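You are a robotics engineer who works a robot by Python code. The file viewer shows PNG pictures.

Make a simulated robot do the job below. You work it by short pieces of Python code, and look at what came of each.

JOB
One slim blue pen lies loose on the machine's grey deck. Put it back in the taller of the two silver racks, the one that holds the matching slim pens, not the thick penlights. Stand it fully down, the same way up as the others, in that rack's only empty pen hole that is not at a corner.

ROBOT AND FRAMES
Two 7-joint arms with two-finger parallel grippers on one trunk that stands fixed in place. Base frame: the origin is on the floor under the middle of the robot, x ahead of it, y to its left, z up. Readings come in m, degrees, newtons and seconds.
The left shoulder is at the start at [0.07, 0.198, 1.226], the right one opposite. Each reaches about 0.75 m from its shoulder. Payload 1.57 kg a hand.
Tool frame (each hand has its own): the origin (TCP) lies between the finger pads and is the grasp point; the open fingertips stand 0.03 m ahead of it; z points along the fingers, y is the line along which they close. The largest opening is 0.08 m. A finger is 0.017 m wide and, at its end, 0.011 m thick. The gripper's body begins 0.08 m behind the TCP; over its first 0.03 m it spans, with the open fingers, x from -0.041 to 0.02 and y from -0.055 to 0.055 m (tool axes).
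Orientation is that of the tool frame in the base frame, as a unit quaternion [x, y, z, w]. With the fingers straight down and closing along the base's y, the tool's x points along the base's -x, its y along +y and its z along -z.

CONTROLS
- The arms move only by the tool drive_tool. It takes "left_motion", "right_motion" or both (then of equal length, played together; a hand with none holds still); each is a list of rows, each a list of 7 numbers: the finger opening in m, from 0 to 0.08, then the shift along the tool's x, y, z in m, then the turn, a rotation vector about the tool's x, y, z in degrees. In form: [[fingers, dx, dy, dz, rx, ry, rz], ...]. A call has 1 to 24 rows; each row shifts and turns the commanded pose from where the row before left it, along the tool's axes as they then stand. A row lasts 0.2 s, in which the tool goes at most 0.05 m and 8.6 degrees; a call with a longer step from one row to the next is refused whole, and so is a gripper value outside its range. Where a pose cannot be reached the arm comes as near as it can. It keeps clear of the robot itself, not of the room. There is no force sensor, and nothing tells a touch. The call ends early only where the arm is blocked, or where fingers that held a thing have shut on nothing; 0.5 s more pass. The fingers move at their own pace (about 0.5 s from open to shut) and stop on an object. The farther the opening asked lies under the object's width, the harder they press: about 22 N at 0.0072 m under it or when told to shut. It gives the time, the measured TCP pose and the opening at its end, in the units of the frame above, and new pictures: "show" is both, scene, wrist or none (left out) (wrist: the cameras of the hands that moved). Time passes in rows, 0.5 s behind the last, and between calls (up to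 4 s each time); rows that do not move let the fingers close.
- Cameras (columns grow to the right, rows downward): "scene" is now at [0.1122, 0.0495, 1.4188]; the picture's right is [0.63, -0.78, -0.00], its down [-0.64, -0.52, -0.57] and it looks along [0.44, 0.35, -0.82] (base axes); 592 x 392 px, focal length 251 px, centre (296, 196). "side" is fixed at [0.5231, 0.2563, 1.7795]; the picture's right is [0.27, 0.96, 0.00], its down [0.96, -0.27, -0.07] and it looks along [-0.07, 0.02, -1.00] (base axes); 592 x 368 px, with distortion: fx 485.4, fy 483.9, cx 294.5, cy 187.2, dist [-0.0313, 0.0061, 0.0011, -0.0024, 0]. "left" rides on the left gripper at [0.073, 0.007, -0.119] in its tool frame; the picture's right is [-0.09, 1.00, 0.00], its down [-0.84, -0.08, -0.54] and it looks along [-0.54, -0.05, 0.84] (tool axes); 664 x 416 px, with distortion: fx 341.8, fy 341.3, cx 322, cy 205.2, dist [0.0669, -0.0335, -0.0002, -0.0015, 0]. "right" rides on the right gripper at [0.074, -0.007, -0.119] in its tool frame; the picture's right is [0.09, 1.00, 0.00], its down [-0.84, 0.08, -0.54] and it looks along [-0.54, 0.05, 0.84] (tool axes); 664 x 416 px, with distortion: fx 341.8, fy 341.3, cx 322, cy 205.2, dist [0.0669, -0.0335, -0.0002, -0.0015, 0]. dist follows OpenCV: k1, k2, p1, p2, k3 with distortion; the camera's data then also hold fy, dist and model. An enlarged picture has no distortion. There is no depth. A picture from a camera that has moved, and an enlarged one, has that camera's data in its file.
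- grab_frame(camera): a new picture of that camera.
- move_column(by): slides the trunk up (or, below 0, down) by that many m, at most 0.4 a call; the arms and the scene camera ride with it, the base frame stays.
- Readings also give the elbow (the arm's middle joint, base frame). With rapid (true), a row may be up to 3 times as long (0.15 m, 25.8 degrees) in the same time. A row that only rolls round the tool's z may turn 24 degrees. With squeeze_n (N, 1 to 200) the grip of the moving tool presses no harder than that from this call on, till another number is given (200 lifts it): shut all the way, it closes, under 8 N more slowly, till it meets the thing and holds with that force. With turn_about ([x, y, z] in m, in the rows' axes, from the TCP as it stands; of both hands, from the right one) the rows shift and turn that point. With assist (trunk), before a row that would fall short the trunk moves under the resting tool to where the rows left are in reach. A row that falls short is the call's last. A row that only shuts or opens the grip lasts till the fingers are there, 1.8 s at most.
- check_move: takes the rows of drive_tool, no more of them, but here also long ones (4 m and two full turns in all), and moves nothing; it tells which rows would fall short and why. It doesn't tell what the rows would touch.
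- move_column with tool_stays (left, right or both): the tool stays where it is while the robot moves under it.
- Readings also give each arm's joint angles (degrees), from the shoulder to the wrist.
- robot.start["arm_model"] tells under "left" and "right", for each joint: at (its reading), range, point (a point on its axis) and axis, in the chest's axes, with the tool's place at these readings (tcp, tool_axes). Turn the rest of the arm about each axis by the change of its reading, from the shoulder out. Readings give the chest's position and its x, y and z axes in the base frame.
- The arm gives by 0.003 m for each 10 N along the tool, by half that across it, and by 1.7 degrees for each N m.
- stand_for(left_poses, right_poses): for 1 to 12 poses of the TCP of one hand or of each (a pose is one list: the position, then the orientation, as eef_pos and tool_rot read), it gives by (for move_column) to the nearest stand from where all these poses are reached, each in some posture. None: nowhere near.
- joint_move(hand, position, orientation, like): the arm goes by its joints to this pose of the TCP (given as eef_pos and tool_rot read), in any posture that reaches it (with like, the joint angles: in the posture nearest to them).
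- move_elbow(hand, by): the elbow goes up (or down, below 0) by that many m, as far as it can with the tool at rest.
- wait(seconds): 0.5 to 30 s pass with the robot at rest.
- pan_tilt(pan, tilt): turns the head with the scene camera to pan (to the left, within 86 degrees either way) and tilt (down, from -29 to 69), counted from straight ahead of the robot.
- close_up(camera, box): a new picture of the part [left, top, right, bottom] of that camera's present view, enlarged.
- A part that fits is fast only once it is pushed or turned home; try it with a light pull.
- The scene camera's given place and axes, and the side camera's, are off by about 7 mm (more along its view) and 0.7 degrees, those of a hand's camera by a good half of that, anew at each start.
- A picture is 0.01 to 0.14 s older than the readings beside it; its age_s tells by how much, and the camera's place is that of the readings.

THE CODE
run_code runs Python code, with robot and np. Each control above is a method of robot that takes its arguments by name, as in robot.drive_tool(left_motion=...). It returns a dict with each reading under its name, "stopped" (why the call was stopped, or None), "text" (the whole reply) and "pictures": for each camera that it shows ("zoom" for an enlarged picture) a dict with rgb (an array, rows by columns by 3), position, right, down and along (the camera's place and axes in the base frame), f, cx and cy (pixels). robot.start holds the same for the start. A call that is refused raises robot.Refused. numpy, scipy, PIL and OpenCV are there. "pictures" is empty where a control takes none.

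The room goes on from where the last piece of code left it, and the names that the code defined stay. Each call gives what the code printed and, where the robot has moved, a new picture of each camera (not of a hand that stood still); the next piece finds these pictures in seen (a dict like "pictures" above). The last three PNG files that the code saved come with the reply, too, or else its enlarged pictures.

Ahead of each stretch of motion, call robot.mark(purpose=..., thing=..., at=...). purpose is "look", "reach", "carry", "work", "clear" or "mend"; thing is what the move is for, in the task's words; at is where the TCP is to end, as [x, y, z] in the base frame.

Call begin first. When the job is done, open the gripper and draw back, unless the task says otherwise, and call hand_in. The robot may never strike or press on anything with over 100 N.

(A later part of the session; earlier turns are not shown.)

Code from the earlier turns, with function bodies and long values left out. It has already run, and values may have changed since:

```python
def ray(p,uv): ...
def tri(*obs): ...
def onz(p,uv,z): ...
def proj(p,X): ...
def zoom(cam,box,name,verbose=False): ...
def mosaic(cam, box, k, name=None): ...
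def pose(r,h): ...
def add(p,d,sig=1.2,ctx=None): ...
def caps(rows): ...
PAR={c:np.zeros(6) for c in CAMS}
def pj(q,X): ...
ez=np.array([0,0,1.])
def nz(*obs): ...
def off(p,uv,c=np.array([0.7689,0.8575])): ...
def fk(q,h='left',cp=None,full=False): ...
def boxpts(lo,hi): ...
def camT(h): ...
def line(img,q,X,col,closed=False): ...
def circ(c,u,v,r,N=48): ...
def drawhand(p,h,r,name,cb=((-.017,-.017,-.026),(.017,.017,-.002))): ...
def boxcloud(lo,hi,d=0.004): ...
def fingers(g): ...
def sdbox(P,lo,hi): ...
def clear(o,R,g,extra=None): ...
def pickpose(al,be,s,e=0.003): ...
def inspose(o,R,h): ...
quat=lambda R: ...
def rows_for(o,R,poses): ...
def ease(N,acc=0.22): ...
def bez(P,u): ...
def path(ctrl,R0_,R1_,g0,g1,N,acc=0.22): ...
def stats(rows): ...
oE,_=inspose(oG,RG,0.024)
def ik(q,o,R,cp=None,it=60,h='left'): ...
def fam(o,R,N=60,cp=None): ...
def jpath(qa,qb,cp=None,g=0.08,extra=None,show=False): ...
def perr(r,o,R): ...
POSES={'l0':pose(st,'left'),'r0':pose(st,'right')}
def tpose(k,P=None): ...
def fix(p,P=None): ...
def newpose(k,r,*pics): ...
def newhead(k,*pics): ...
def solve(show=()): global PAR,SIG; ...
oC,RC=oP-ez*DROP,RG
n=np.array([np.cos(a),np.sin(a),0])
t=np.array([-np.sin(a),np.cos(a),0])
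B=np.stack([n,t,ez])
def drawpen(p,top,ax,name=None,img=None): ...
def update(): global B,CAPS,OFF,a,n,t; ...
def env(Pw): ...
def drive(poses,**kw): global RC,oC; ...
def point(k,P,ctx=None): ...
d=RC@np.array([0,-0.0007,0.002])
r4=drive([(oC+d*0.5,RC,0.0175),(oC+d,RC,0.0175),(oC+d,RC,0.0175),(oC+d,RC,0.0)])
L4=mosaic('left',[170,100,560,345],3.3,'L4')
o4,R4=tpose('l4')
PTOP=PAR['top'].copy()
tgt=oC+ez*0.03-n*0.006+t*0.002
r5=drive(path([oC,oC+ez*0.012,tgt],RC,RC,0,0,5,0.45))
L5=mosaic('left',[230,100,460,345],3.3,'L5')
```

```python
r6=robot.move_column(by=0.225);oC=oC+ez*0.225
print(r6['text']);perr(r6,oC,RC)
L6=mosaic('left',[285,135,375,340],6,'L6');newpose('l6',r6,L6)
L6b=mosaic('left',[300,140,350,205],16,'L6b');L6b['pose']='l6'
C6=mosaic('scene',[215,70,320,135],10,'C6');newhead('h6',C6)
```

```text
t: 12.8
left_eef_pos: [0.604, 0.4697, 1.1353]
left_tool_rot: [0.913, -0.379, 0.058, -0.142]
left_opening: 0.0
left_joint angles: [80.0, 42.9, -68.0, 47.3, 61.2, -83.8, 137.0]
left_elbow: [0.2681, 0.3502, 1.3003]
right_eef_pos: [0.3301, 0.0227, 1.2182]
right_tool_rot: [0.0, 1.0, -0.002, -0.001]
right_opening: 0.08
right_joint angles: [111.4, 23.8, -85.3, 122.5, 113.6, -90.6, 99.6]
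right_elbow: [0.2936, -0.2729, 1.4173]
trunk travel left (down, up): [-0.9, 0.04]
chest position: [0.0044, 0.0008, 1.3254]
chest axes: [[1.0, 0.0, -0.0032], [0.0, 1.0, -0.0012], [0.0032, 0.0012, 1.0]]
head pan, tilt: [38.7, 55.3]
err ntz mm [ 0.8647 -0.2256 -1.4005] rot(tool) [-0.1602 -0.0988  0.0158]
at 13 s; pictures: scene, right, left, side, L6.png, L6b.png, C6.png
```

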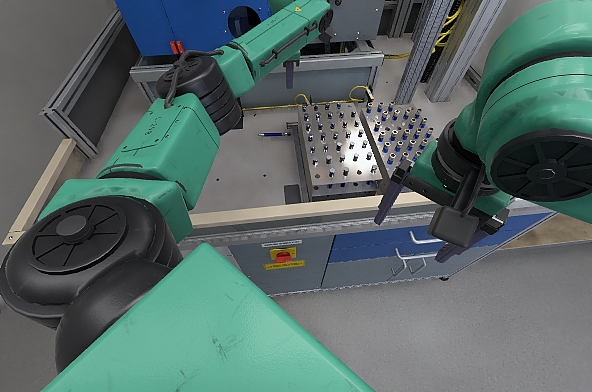

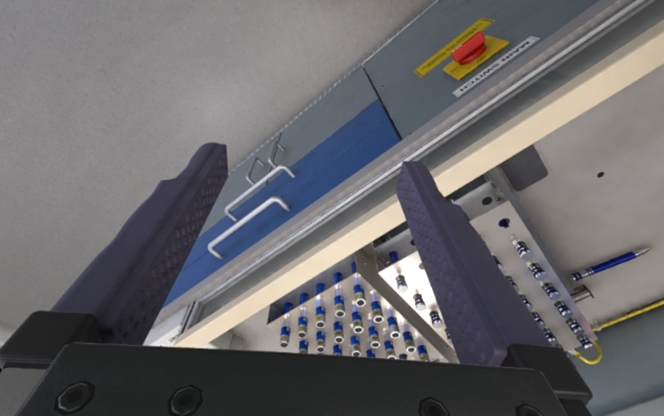

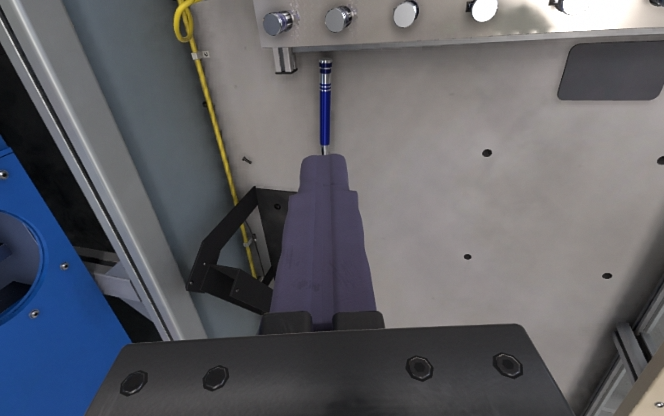

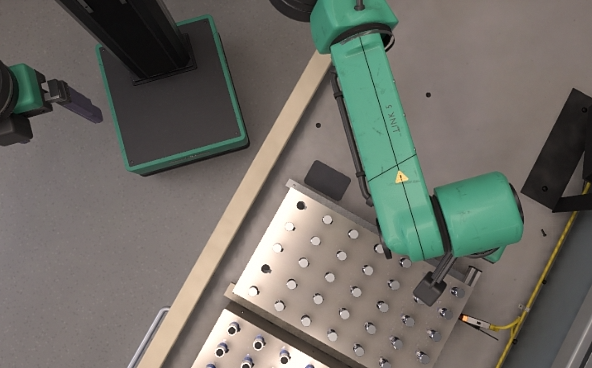

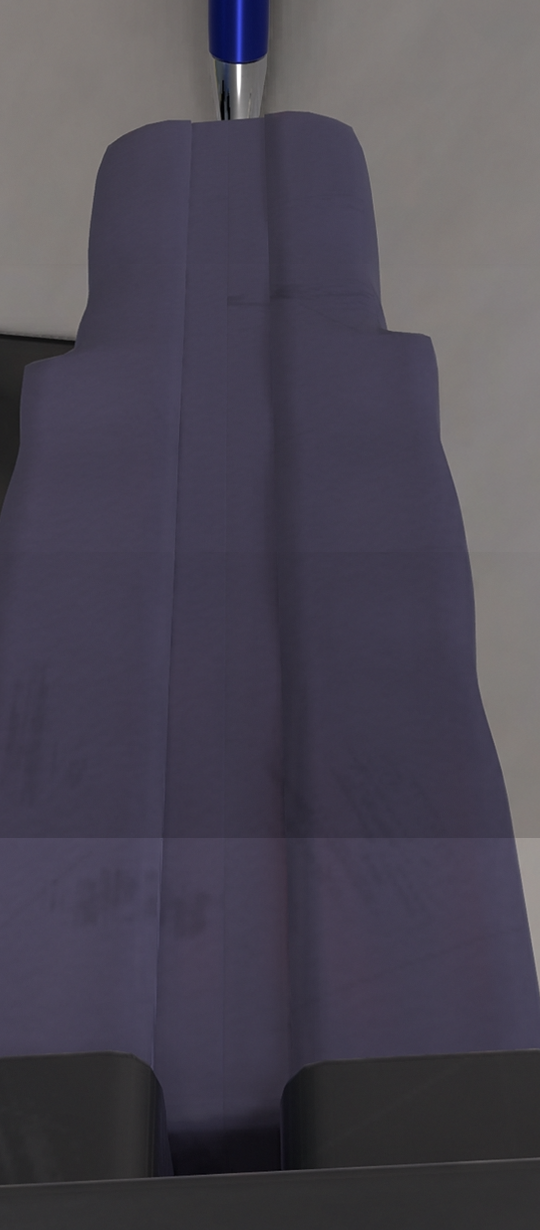

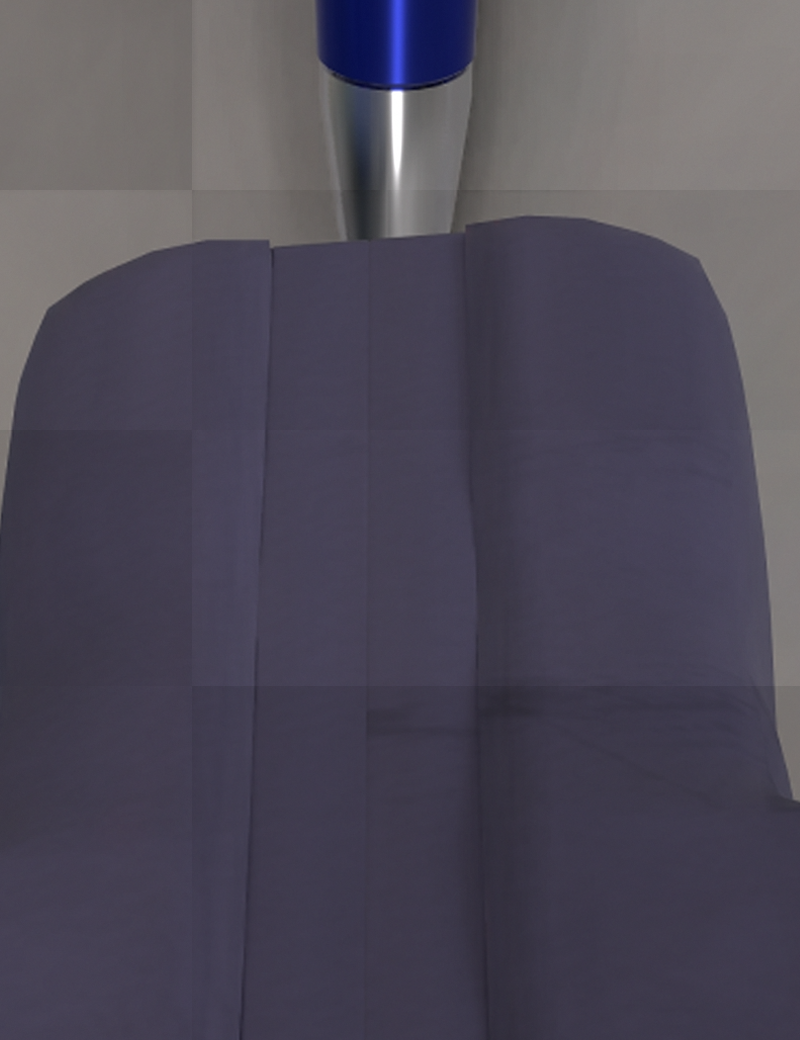

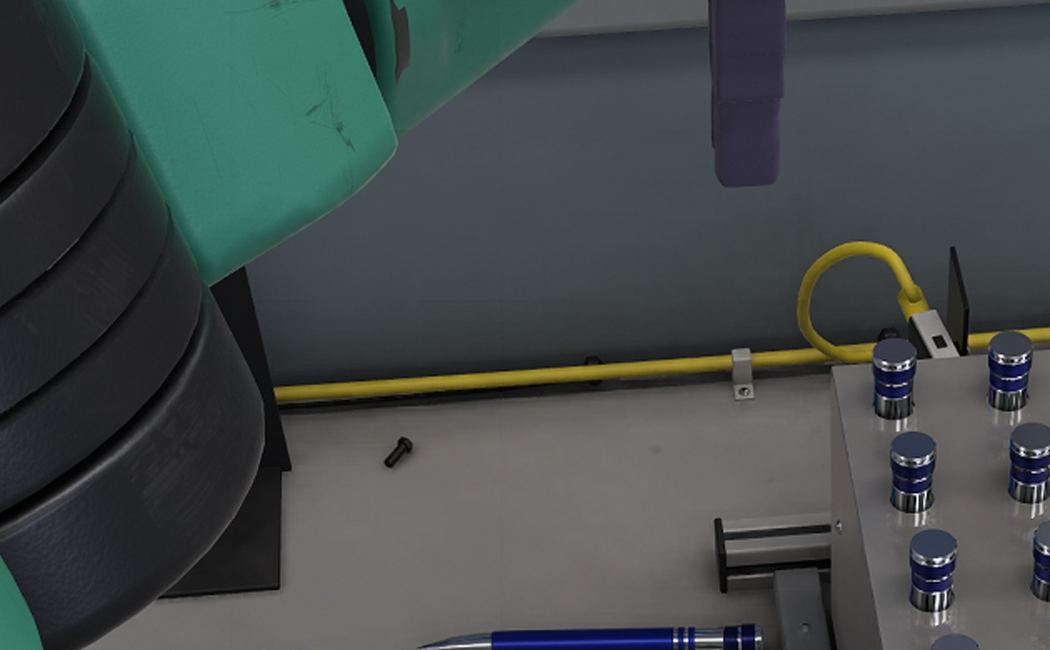

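```python
L6=mosaic('left',[235,4,505,175],6,'L6');L6['pose']='l6'
C6=mosaic('scene',[240,95,330,185],12,'C6');C6['pose']='h6'
R6=mosaic('right',[555,225,660,310],10,'R6')
```

```text
at 13 s; pictures: L6.png, C6.png, R6.png
```

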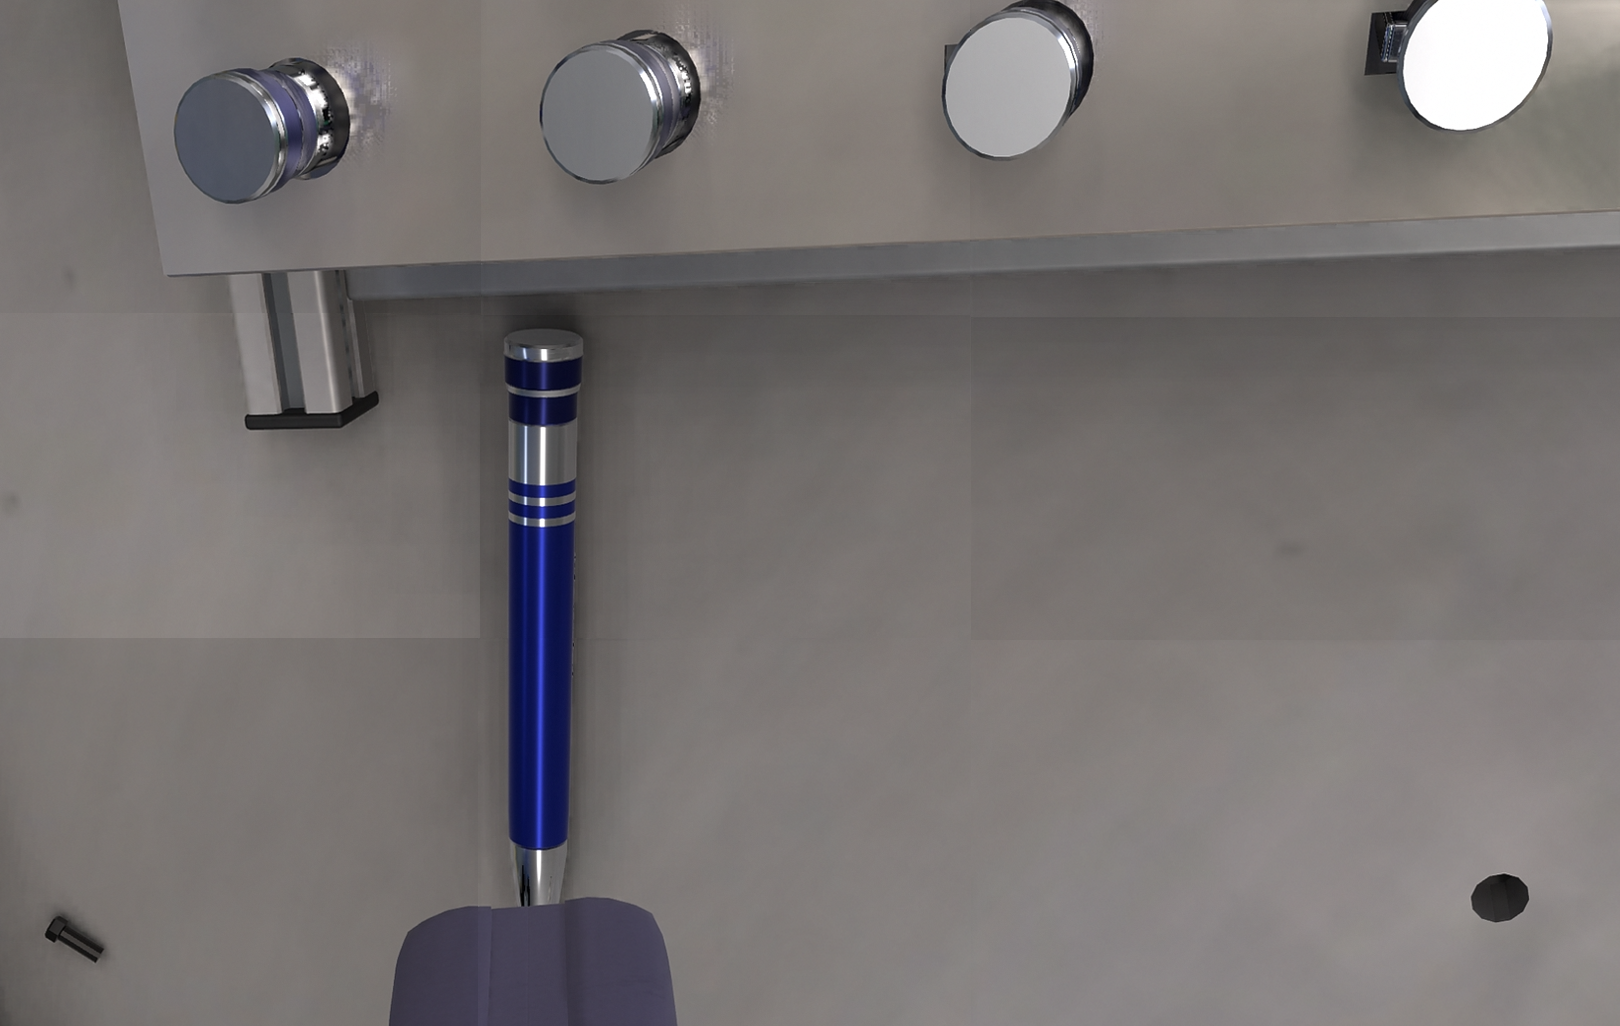

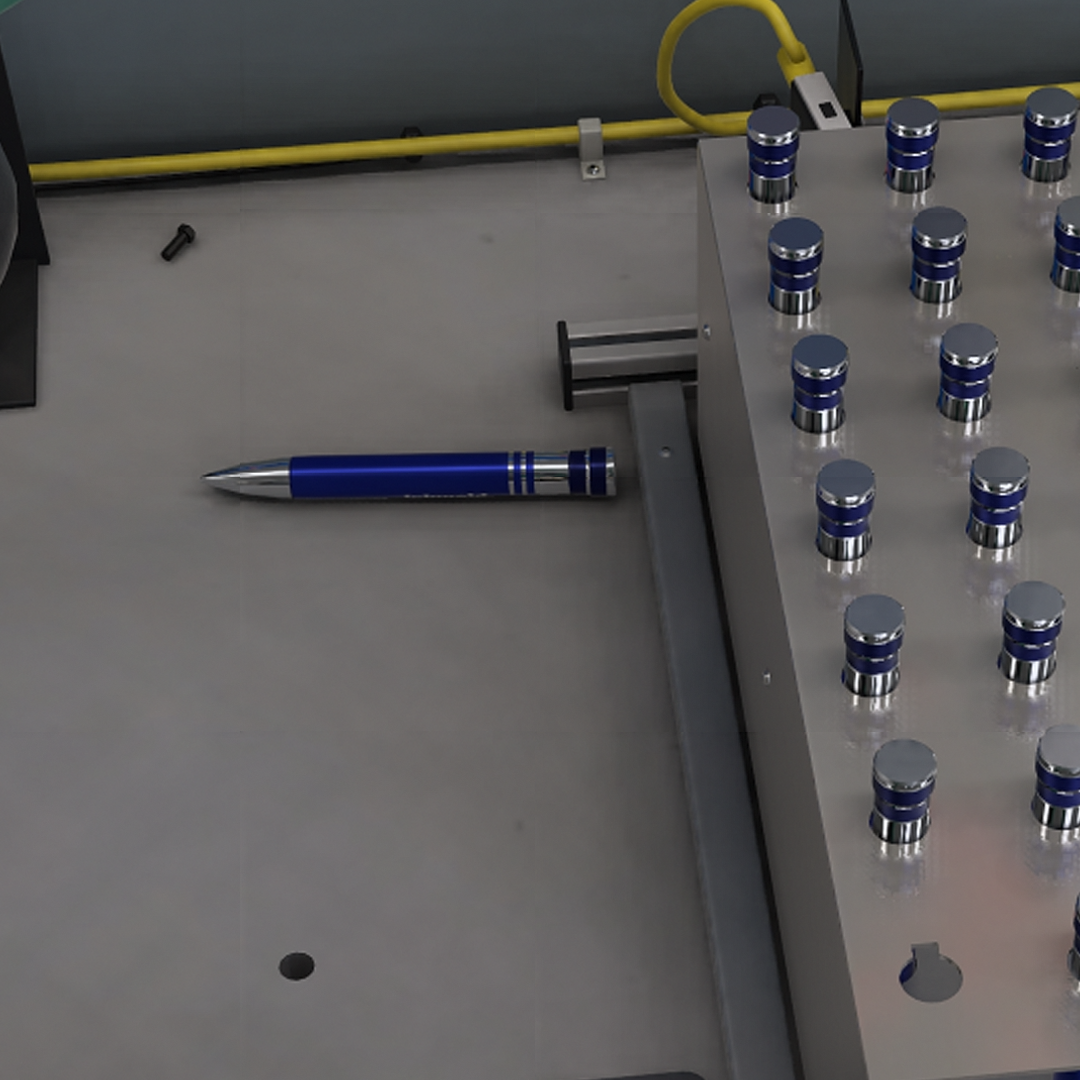

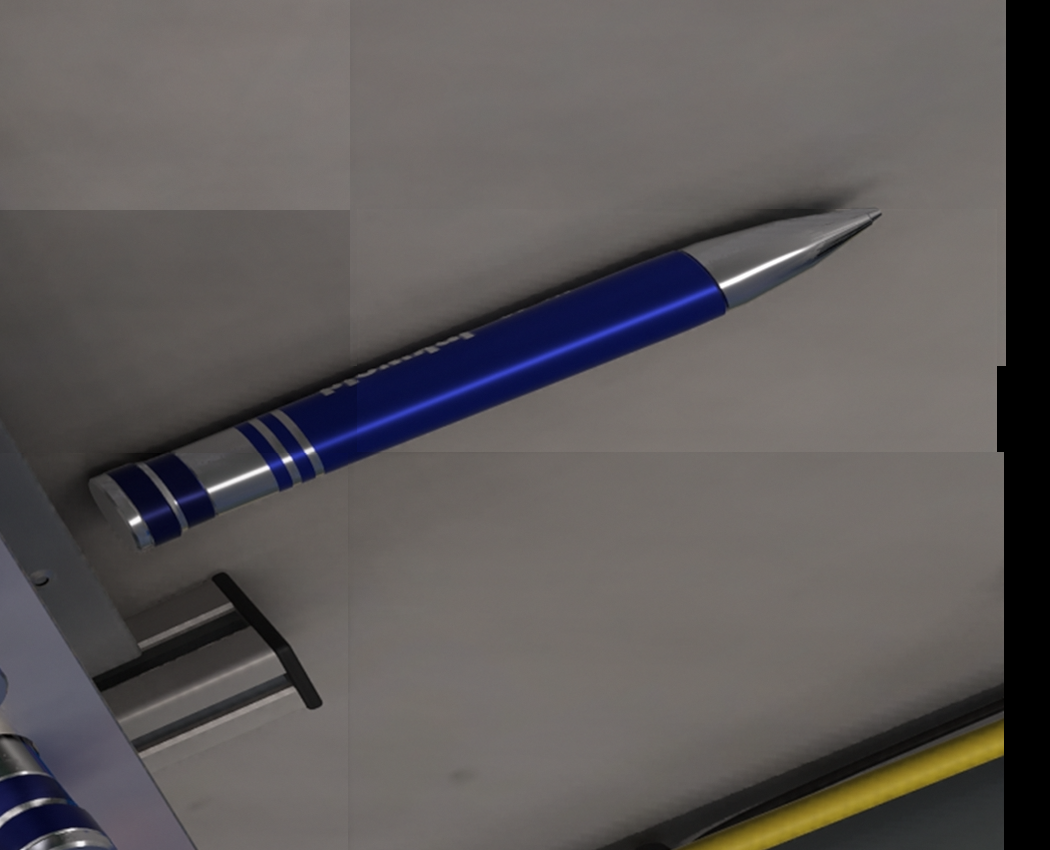

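```python
POSES.pop('h3');PAR.pop('Ph3');POSES.pop('l5');PAR.pop('Pl5')
add(L6,{('cap',6,0):(224,140),('cap',5,0):(595,115),('cap',4,0):(1004,87),'FL':(165,274),'d1':(1500,897),'spot':(1290,548),('nt',3,0,-1):(1371,12),('nt',3,0,1):(1365,75)},2)
add(C6,{'d1':(296.5,966),'spot':(519,825),'rs2':(666,451),'w2':(767,677),'w3':(707,331),'FL':(698,139),('hole',0,0):(931,977),('cap',1,0):(905,763),('cap',2,0):(875,617),('cap',3,0):(847,480),('cap',4,0):(821,353)},2)
solve();update()
f6,fc6=fix(L6),fix(C6);DECK=PAR['d1'][2]
X,e=tri((f6,(543,338)),(fc6,(612,471)));print('top',B@X,e,B@onz(f6,(543,338),DECK+.0075))
print('cone base',B@onz(f6,(539.5,838),DECK+.0066),B@onz(fc6,(291,478),DECK+.0066),'tip',B@onz(fc6,(203,477),DECK+.0064))
print('stub near bottom',B@onz(f6,(378,398),DECK),B@onz(fc6,(566,409),DECK))
print('stub top near',B@tri((f6,(342,427)),(fc6,(561,366)))[0],'top far',B@tri((f6,(246,429)),(fc6,(557,321)))[0])
print('rail edge',B@onz(f6,(600,290),DECK+.009),'NL',B@PAR['NL'],'shoulder',B@np.array([.07,.198,0]))
print('bolt',B@onz(f6,(75,940),DECK+.002),'chute base',B@onz(fc6,(36,406),DECK))
```

```text
rms 0.4782330570495518
scene [-0.0005  0.0003  0.0007 -0.0073 -0.0056  0.0039] +- [0.001  0.0009 0.0014 0.001  0.0013 0.0015]
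side [ 0.0019 -0.0005  0.0075  0.0059  0.0066  0.0038] +- [0.0011 0.0013 0.0016 0.0016 0.0014 0.0016]
left [-0.0011 -0.0028 -0.0089  0.0018 -0.0005 -0.0075] +- [0.0002 0.0003 0.0007 0.0015 0.0013 0.0015]
right [ 0.0015 -0.0009  0.0029  0.0095  0.0042 -0.0034] +- [0.0003 0.0004 0.0007 0.0022 0.002  0.0021]
rack [0.4949 0.2827 0.9622 0.7845 0.049  0.04   0.021  0.0554] +- [0.0005 0.0005 0.0008 0.0016 0.0001 0.0001 0.0002 0.0004]
ft [0.0083 0.0009 0.0299] +- [0.0001 0.0002 0.0004]
sc [ 0.0193  0.0185  0.0338 -0.089 ] +- [0.0003 0.0002 0.0002 0.0006]
d1 [0.4633 0.473  0.8499] +- [0.0006 0.0006 0.0009]
tip [0.5266 0.5631 0.8565] +- [0.0006 0.0008 0.001 ]
Pl0 [-0.0009  0.001  -0.0012  0.0017 -0.0018  0.0011] +- [0.0006 0.0006 0.0006 0.0016 0.0017 0.0015]
Pr0 [ 0.0001 -0.0002 -0.0012 -0.0008 -0.     -0.0015] +- [0.0008 0.0009 0.0006 0.0017 0.0021 0.0022]
Pl1 [-0.0008  0.001   0.0007  0.0007  0.0009 -0.0002] +- [0.0005 0.0005 0.0005 0.0018 0.0017 0.0015]
Pl2 [ 0.0001 -0.0007  0.0003  0.0011  0.0034 -0.0011] +- [0.0005 0.0005 0.0006 0.0024 0.0019 0.0019]
Ph2 [ 0.0001  0.0003  0.0005  0.0004 -0.0003  0.0004] +- [0.0008 0.0007 0.0009 0.0012 0.0013 0.0013]
Pl3 [ 0.0003  0.      0.0003  0.0001  0.0012 -0.0005] +- [0.0005 0.0005 0.0006 0.0022 0.002  0.0019]
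Pl4 [-0.      0.0009 -0.0005 -0.0029  0.0014 -0.0025] +- [0.0005 0.0005 0.0006 0.0024 0.0022 0.002 ]
Pl6 [ 0.0006  0.0007  0.001   0.0017 -0.0017  0.0008] +- [0.0006 0.0006 0.0006 0.0021 0.0021 0.0016]
Ph6 [-0.0003 -0.0003  0.0001  0.0001  0.0002 -0.0008] +- [0.0009 0.0009 0.001  0.0011 0.0013 0.0018]
top [ 0.8451 -0.1009  0.858 ] [0.0004 0.0004] [ 0.8451 -0.1012  0.8574]
cone base [0.8551 0.0011 0.8565] [0.8557 0.001  0.8565] tip [0.8597 0.0289 0.8563]
stub near bottom [ 0.8834 -0.0895  0.8499] [ 0.8853 -0.0892  0.8499]
stub top near [ 0.8837 -0.0883  0.869 ] top far [ 0.9033 -0.0887  0.8709]
rail edge [ 0.8329 -0.1094  0.8589] NL [ 0.5206 -0.1308  0.9621] shoulder [0.1894 0.0907 0.    ]
bolt [0.9808 0.0358 0.8519] chute base [0.907  0.0833 0.8499]
at 13 s; pictures: none, as the robot has not moved
```

```python
_env2=env
def env(Pw):
    d=_env2(Pw);d['stub']=sdbox(Pw@B.T,(.883,-.14,.85),(.905,-.088,.871));return d
def az(d): return np.array([np.cos(np.radians(d)),np.sin(np.radians(d)),0])
def leanR(azim,lean):
    u=az(azim);l=np.radians(lean);z=np.sin(l)*u-np.cos(l)*ez;x=-np.cos(l)*u-np.sin(l)*ez
    return np.stack([x,np.cross(z,x),z],1)
W=lambda *v:B.T@np.array(v)
top1=W(.8451,-.1011,DECK+.0075);piv=W(.8553,.0011,DECK+.0066);u1=(piv-top1);u1/=np.linalg.norm(u1)
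def pencloud(top,u,N=66):
    v=np.cross(u,[.3,.2,.9]);v/=np.linalg.norm(v)
    return np.concatenate([circ(top+u*s,v,np.cross(u,v),np.interp(s,[0,.008,.009,.104,.1316],[.0075,.0075,.0066,.0066,0]),16) for s in np.linspace(0,.1316,N)])
def pendist(o,R,g,top,u):
    P=o+fingers(g)@R.T-top;s=np.clip(P@u,0,.1316);d=np.linalg.norm(P-s[:,None]*u,axis=1)-np.where(s<.008,.0075,.0066);i=d.argmin();return round(d[i]*1000,1),round(s[i],3)
RH=leanR(33,44)
corner=np.array([0.0085,0.011,0.03])     # lowest fingertip corner on the tip's side
c0=W(.8635,-.072,DECK+.003)
oH=c0-RH@corner
print('hook',oH,clear(oH,RH,0)[:5],pendist(oH,RH,0,top1,u1),'reach',np.linalg.norm(oH-.21*RH[:,2]-[.0705,.198,1.09]))
# sweep: keep the finger's edge against the pen as it turns about its barrel's end
SW=[]
for f_ in ease(14,0.25):
    A=129.3+(47-129.3)*f_;u=az(A);R=leanR(33+7*f_,44-5*f_);v=np.cross(u,ez)
    c=piv-u*0.075;c[2]=DECK+.003
    m=np.cross(u,R[:,2]);m/=np.linalg.norm(m);m*=np.sign(m@v)
    c=c+v*(0.0066-(c-piv)@m)/(v@m)
    SW.append((c-R@corner,R,0.0));print(round(A),B@c,pendist(*SW[-1],piv-u*0.1027,u),clear(*SW[-1])[:2])
DN=0.236
oH0=oH-RH[:,2]*0.022+ez*0.012
P3=path([oC,oH0+ez*DN],RC,RH,0,0,17)
print(stats(rows_for(oC,RC,P3)),clear(oH0,RH,0)[:3],pendist(oH0,RH,0,top1,u1))
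q=r6['left_joint angles'];cp=np.array(r6['chest position'])
for p in P3[2::2]+[(oH+ez*DN,RH)]+[(o+ez*DN,R) for o,R,_ in SW[1::3]]:
    q,e,el=ik(q,p[0],p[1],cp);print(q.round(),round(e,4),el-ez*DN)
print(robot.check_move(left_motion=rows_for(oC,RC,P3[2::2]+[(oH+ez*DN,RH,0)]+[(o+ez*DN,R,0) for o,R,_ in SW]))['text'])
```

```text
hook [0.6556 0.5418 0.8803] [(2.7, 'fing', 'deck'), (10.2, 'fing', 'stub'), (13.5, 'fing', 'rail'), (15.7, 'body', 'rack'), (26.9, 'body', 'pens')] (np.float64(-1.1), np.float64(0.009)) reach 0.5362019827088859
128 [ 0.859  -0.0749  0.8529] (np.float64(-3.0), np.float64(0.006)) [(2.7, 'fing', 'deck'), (10.7, 'fing', 'rail')]
125 [ 0.8545 -0.0749  0.8529] (np.float64(-1.9), np.float64(0.005)) [(2.7, 'fing', 'deck'), (10.6, 'fing', 'rail')]
119 [ 0.8471 -0.0745  0.8529] (np.float64(-0.7), np.float64(0.028)) [(2.7, 'fing', 'deck'), (11.1, 'fing', 'rail')]
112 [ 0.8366 -0.0725  0.8529] (np.float64(-0.7), np.float64(0.026)) [(2.7, 'fing', 'deck'), (13.1, 'body', 'rack')]
104 [ 0.8264 -0.0691  0.8529] (np.float64(-0.7), np.float64(0.025)) [(2.7, 'fing', 'deck'), (15.7, 'body', 'rack')]
96 [ 0.8168 -0.0642  0.8529] (np.float64(-0.8), np.float64(0.025)) [(2.7, 'fing', 'deck'), (19.7, 'body', 'rack')]
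88 [ 0.8078 -0.0579  0.8529] (np.float64(-0.8), np.float64(0.024)) [(2.7, 'fing', 'deck'), (25.2, 'body', 'rack')]
80 [ 0.7999 -0.0504  0.8529] (np.float64(-0.8), np.float64(0.023)) [(2.7, 'fing', 'deck'), (31.9, 'body', 'rack')]
73 [ 0.7931 -0.0417  0.8529] (np.float64(-0.7), np.float64(0.022)) [(2.7, 'fing', 'deck'), (39.8, 'body', 'rack')]
65 [ 0.7876 -0.0322  0.8529] (np.float64(-0.5), np.float64(0.023)) [(2.7, 'fing', 'deck'), (48.5, 'body', 'rack')]
57 [ 0.7836 -0.0221  0.8529] (np.float64(-0.5), np.float64(0.023)) [(2.7, 'fing', 'deck'), (58.0, 'body', 'rack')]
51 [ 0.7816 -0.0146  0.8529] (np.float64(-0.4), np.float64(0.023)) [(2.7, 'fing', 'deck'), (64.7, 'cam', 'deck')]
48 [ 0.7808 -0.0101  0.8529] (np.float64(-0.3), np.float64(0.023)) [(2.7, 'fing', 'deck'), (65.2, 'cam', 'deck')]
47 [ 0.7806 -0.0086  0.8529] (np.float64(-0.3), np.float64(0.023)) [(2.7, 'fing', 'deck'), (65.4, 'cam', 'deck')]
(17, np.float64(0.005712739578113677), np.float64(7.762519428481352)) [(22.1, 'body', 'rack'), (27.4, 'fing', 'rail'), (30.6, 'fing', 'deck')] (np.float64(16.9), np.float64(0.014))
[ 81.  42. -70.  46.  60. -82. 128.] 0.0 [0.2727 0.3472 1.066 ]
[ 80.  44. -73.  49.  58. -79. 117.] 0.0 [0.2691 0.3517 1.0643]
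[ 80.  46. -75.  52.  56. -75. 105.] 0.0 [0.2625 0.3595 1.0621]
[ 79.  49. -77.  55.  54. -70.  93.] 0.0 [0.2542 0.3684 1.0603]
[ 78.  52. -79.  58.  52. -64.  80.] 0.0 [0.2453 0.3772 1.0593]
[ 78.  54. -81.  59.  52. -58.  66.] 0.0 [0.2371 0.3848 1.0591]
[ 78.  56. -82.  59.  53. -53.  53.] 0.0 [0.232  0.3892 1.0594]
[ 78.  56. -83.  59.  54. -51.  48.] 0.0 [0.2308 0.3903 1.0597]
[ 77.  49. -84.  46.  57. -45.  44.] 0.0 [0.2525 0.368  1.0496]
[ 76.  52. -84.  52.  55. -47.  48.] 0.0 [0.2445 0.3761 1.0497]
[ 74.  59. -83.  66.  50. -52.  57.] 0.0 [0.2193 0.3979 1.052 ]
[ 73.  67. -83.  78.  49. -56.  63.] 0.0 [0.1924 0.4159 1.0566]
[ 72.  73. -83.  86.  49. -59.  65.] 0.0 [0.1679 0.4285 1.0625]
[ 72.  75. -83.  87.  50. -59.  65.] 0.0 [0.1595 0.4321 1.0649]
every row is in reach
at 13 s; pictures: scene, side
```

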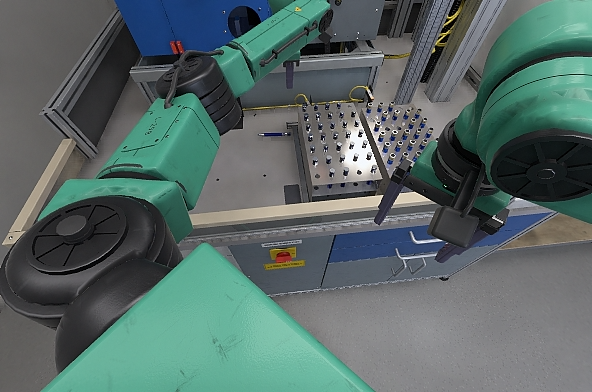

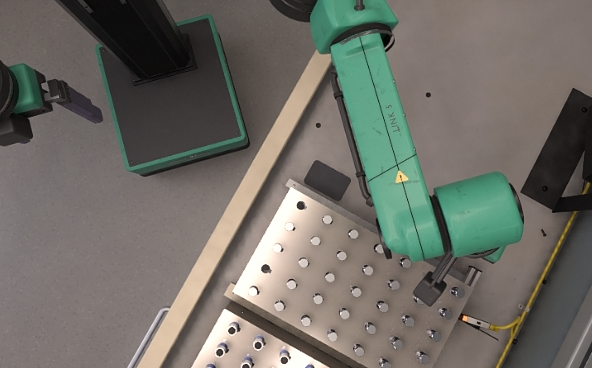

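```python
c0=W(.8675,-.066,DECK+.003);oH=c0-RH@corner
print('hook',oH,clear(oH,RH,0)[:5],pendist(oH,RH,0,top1,u1),'reach',np.linalg.norm(oH-.21*RH[:,2]-[.0705,.198,1.09]))
oH0=oH-RH[:,2]*0.018+ez*0.012
robot.mark(purpose='mend',thing='slim blue pen',at=oH.tolist())
r7=drive(path([oC,oH0+ez*DN],RC,RH,0,0,16))
if r7['stopped'] is None:
    r7=robot.move_column(by=-DN);oC=oC-ez*DN;perr(r7,oC,RC);print(r7['text'])
    L7=mosaic('left',[130,8,560,330],3.3,'L7');newpose('l7',r7,L7)
    S7=mosaic('side',[425,190,505,295],9,'S7')
    im=drawpen(L7,top1,u1,'L7o')
```

```text
hook [0.6542 0.5489 0.8803] [(2.7, 'fing', 'deck'), (7.5, 'fing', 'stub'), (19.3, 'fing', 'rail'), (21.7, 'body', 'rack'), (33.3, 'body', 'pens')] (np.float64(1.2), np.float64(0.016)) reach 0.5385175217693685
stopped None t 16.5 pos [0.6432, 0.542, 1.1409] open 0.0 q [76.7, 56.1, -80.7, 57.7, 54.1, -50.1, 46.7] chest [0.0032, 0.0023, 1.3254]
err ntz mm [-0.4572  0.3086 -0.3947] rot(tool) [0.0485 0.0261 0.02  ]
err ntz mm [-0.8822  1.1568  0.9053] rot(tool) [ 0.1504  0.0563 -0.0212]
t: 19.9
left_eef_pos: [0.6423, 0.5423, 0.9062]
left_tool_rot: [-0.263, 0.889, 0.105, 0.359]
left_opening: 0.0
left_joint angles: [77.2, 56.1, -81.1, 57.4, 54.5, -50.1, 46.6]
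left_elbow: [0.2287, 0.388, 1.0597]
right_eef_pos: [0.3294, 0.0224, 0.9842]
right_tool_rot: [0.0, 1.0, -0.001, -0.001]
right_opening: 0.08
right_joint angles: [111.3, 23.9, -85.0, 122.3, 113.7, -90.8, 99.5]
right_elbow: [0.2924, -0.275, 1.1828]
trunk travel left (down, up): [-0.664, 0.276]
chest position: [0.0044, 0.0022, 1.0894]
chest axes: [[1.0, 0.0, -0.0026], [0.0, 1.0, -0.0012], [0.0026, 0.0012, 1.0]]
head pan, tilt: [38.7, 55.4]
at 20 s; pictures: scene, right, left, side, L7.png, S7.png, L7o.png
```

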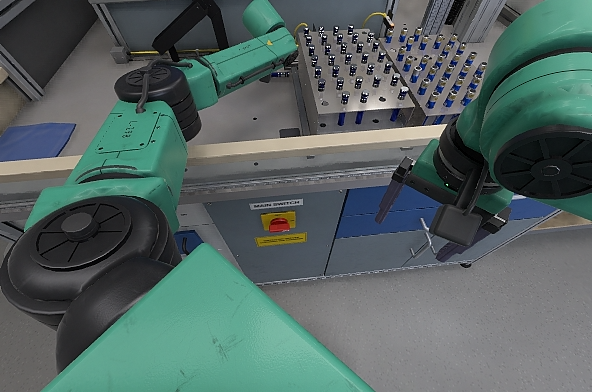

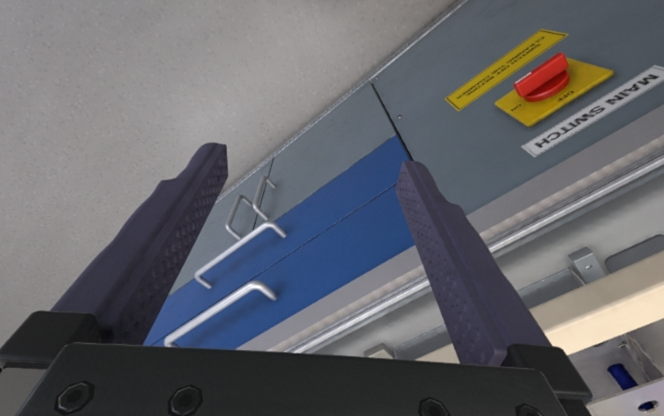

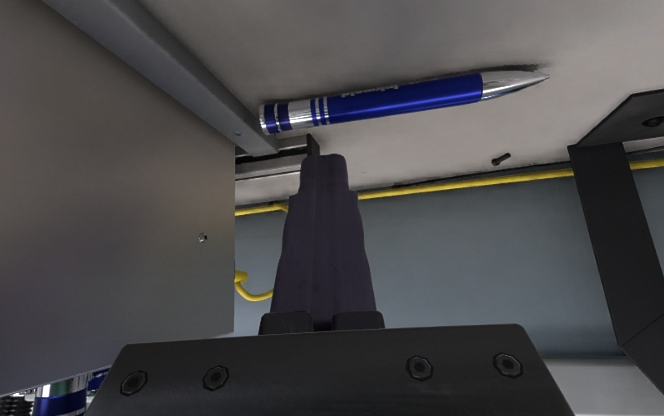

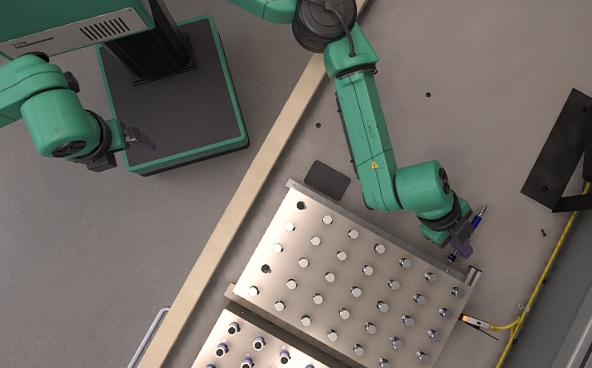

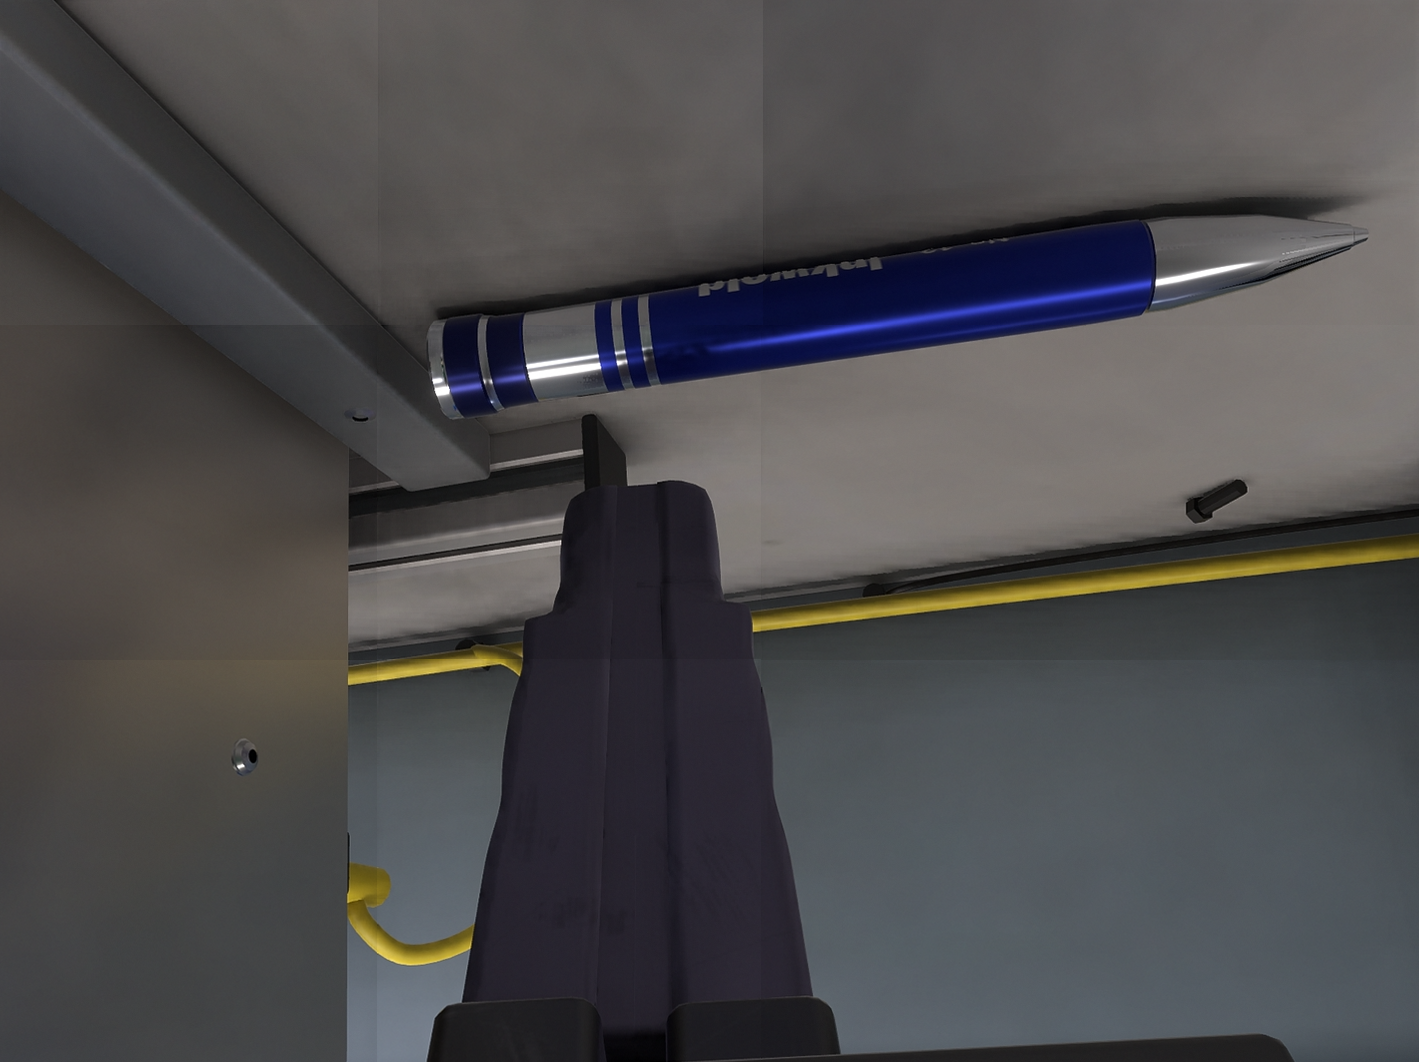

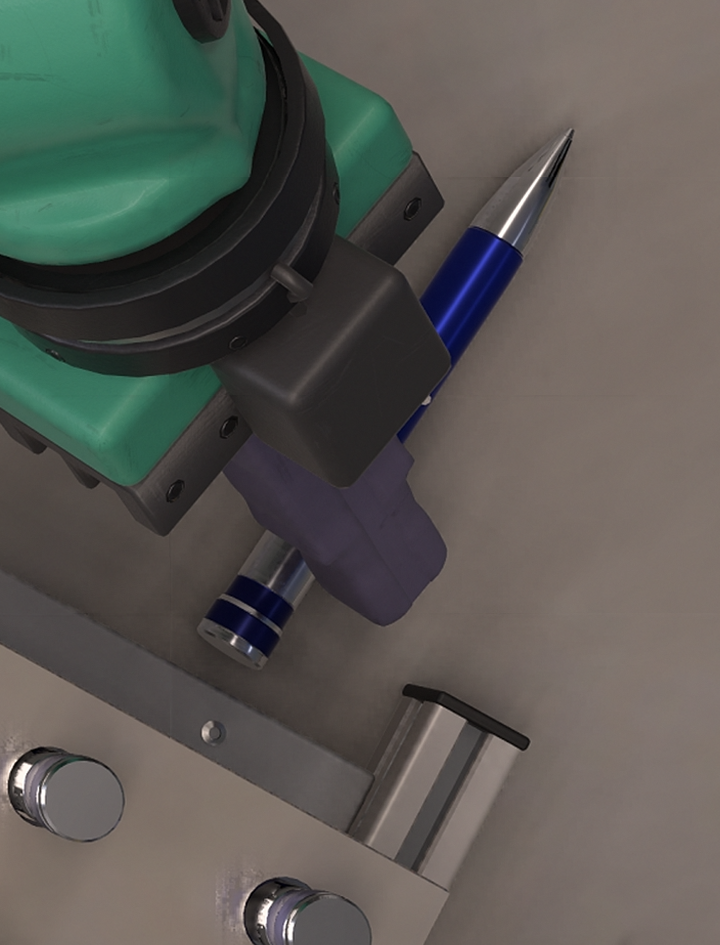

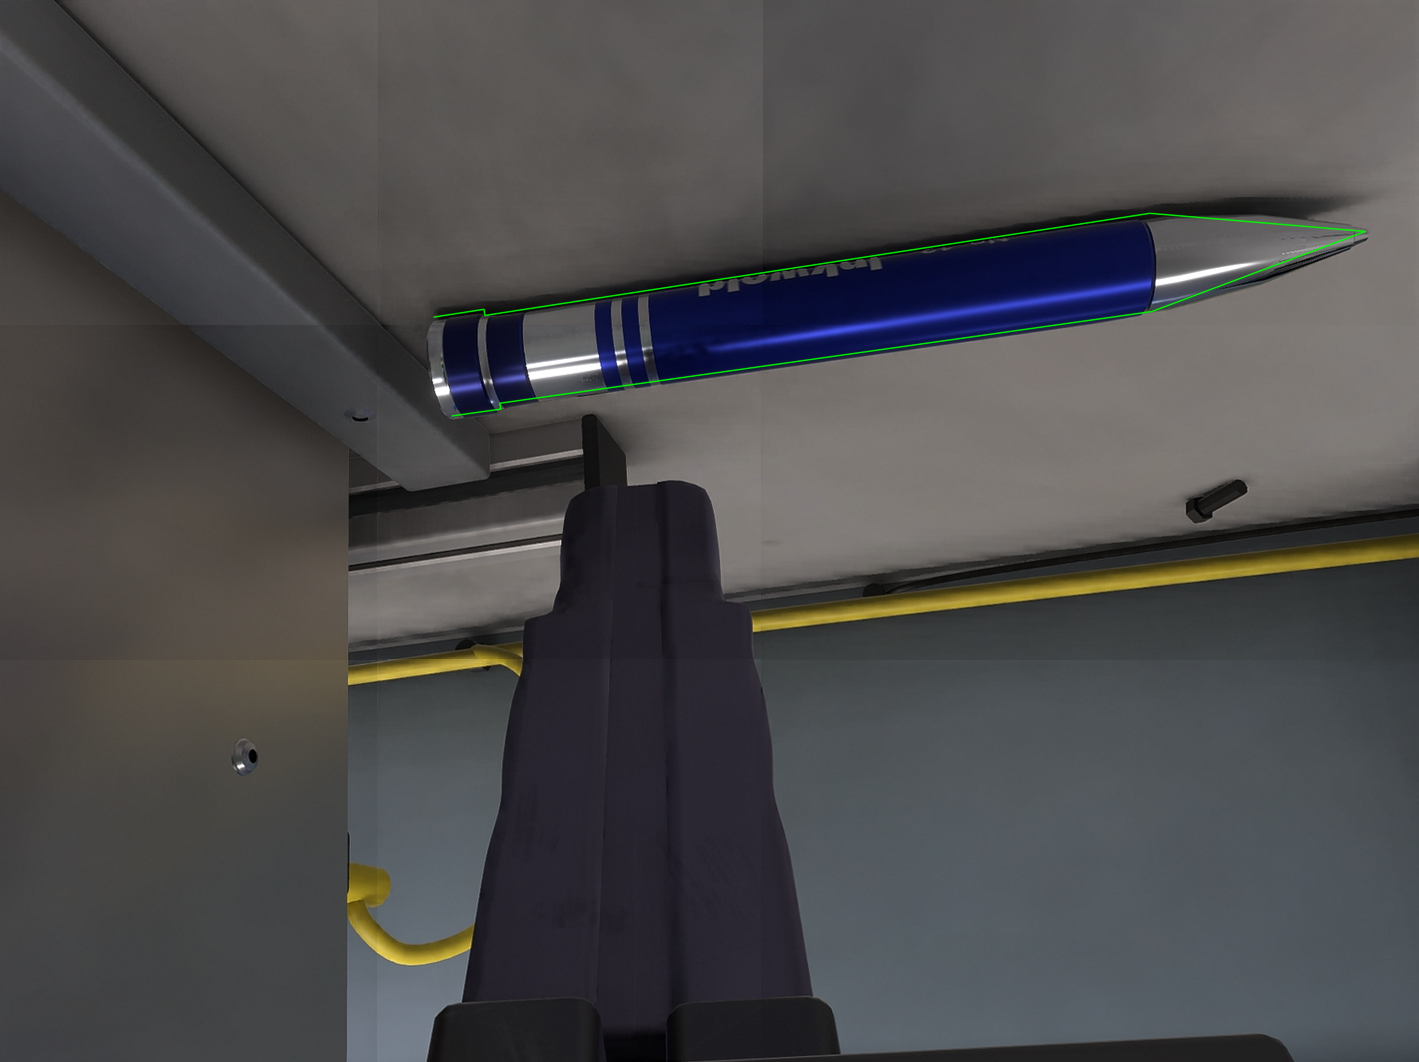

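```python
add(L7,{'rs2':(360,414),'w3':(252,757)},3)
add(S7,{('sc',-1,-2):(175,491),('sc',-1,-1):(228,426),('sc',-1,2):(412,209)},2.5,('l7',0))
def sweep(f_):
    A=129.3+(47-129.3)*f_;u=az(A);R=leanR(33+7*f_,44-5*f_);v=np.cross(u,ez)
    c=piv-u*np.interp(f_,[0,.25,1],[0.066,0.066,0.076]);c[2]=DECK+.003
    m=np.cross(u,R[:,2]);m/=np.linalg.norm(m);m*=np.sign(m@v)
    c=c+v*(0.0075-(c-piv)@m)/(v@m)
    return c-R@corner,R,0.0
oH1=oH+n*0.002
PP=path([oC,oH1-RH[:,2]*0.006+ez*0.006,oH1],RH,RH,0,0,5,0.45)+[sweep(f_) for f_ in(0,.05,.12,.19,.23)]
r8=drive(PP)
L8=mosaic('left',[200,60,620,260],3.3,'L8')
S8=mosaic('side',[405,180,505,295],9,'S8')
```

```text
stopped None t 23.0 pos [0.6353, 0.5315, 0.8785] open 0.0 q [73.3, 57.4, -80.6, 61.8, 51.0, -50.5, 52.9] chest [0.0045, 0.0024, 1.0894]
err ntz mm [ 1.0679  0.0741 -2.1366] rot(tool) [ 0.1139 -0.0064  0.0702]
at 23 s; pictures: scene, left, side, L8.png, S8.png
```

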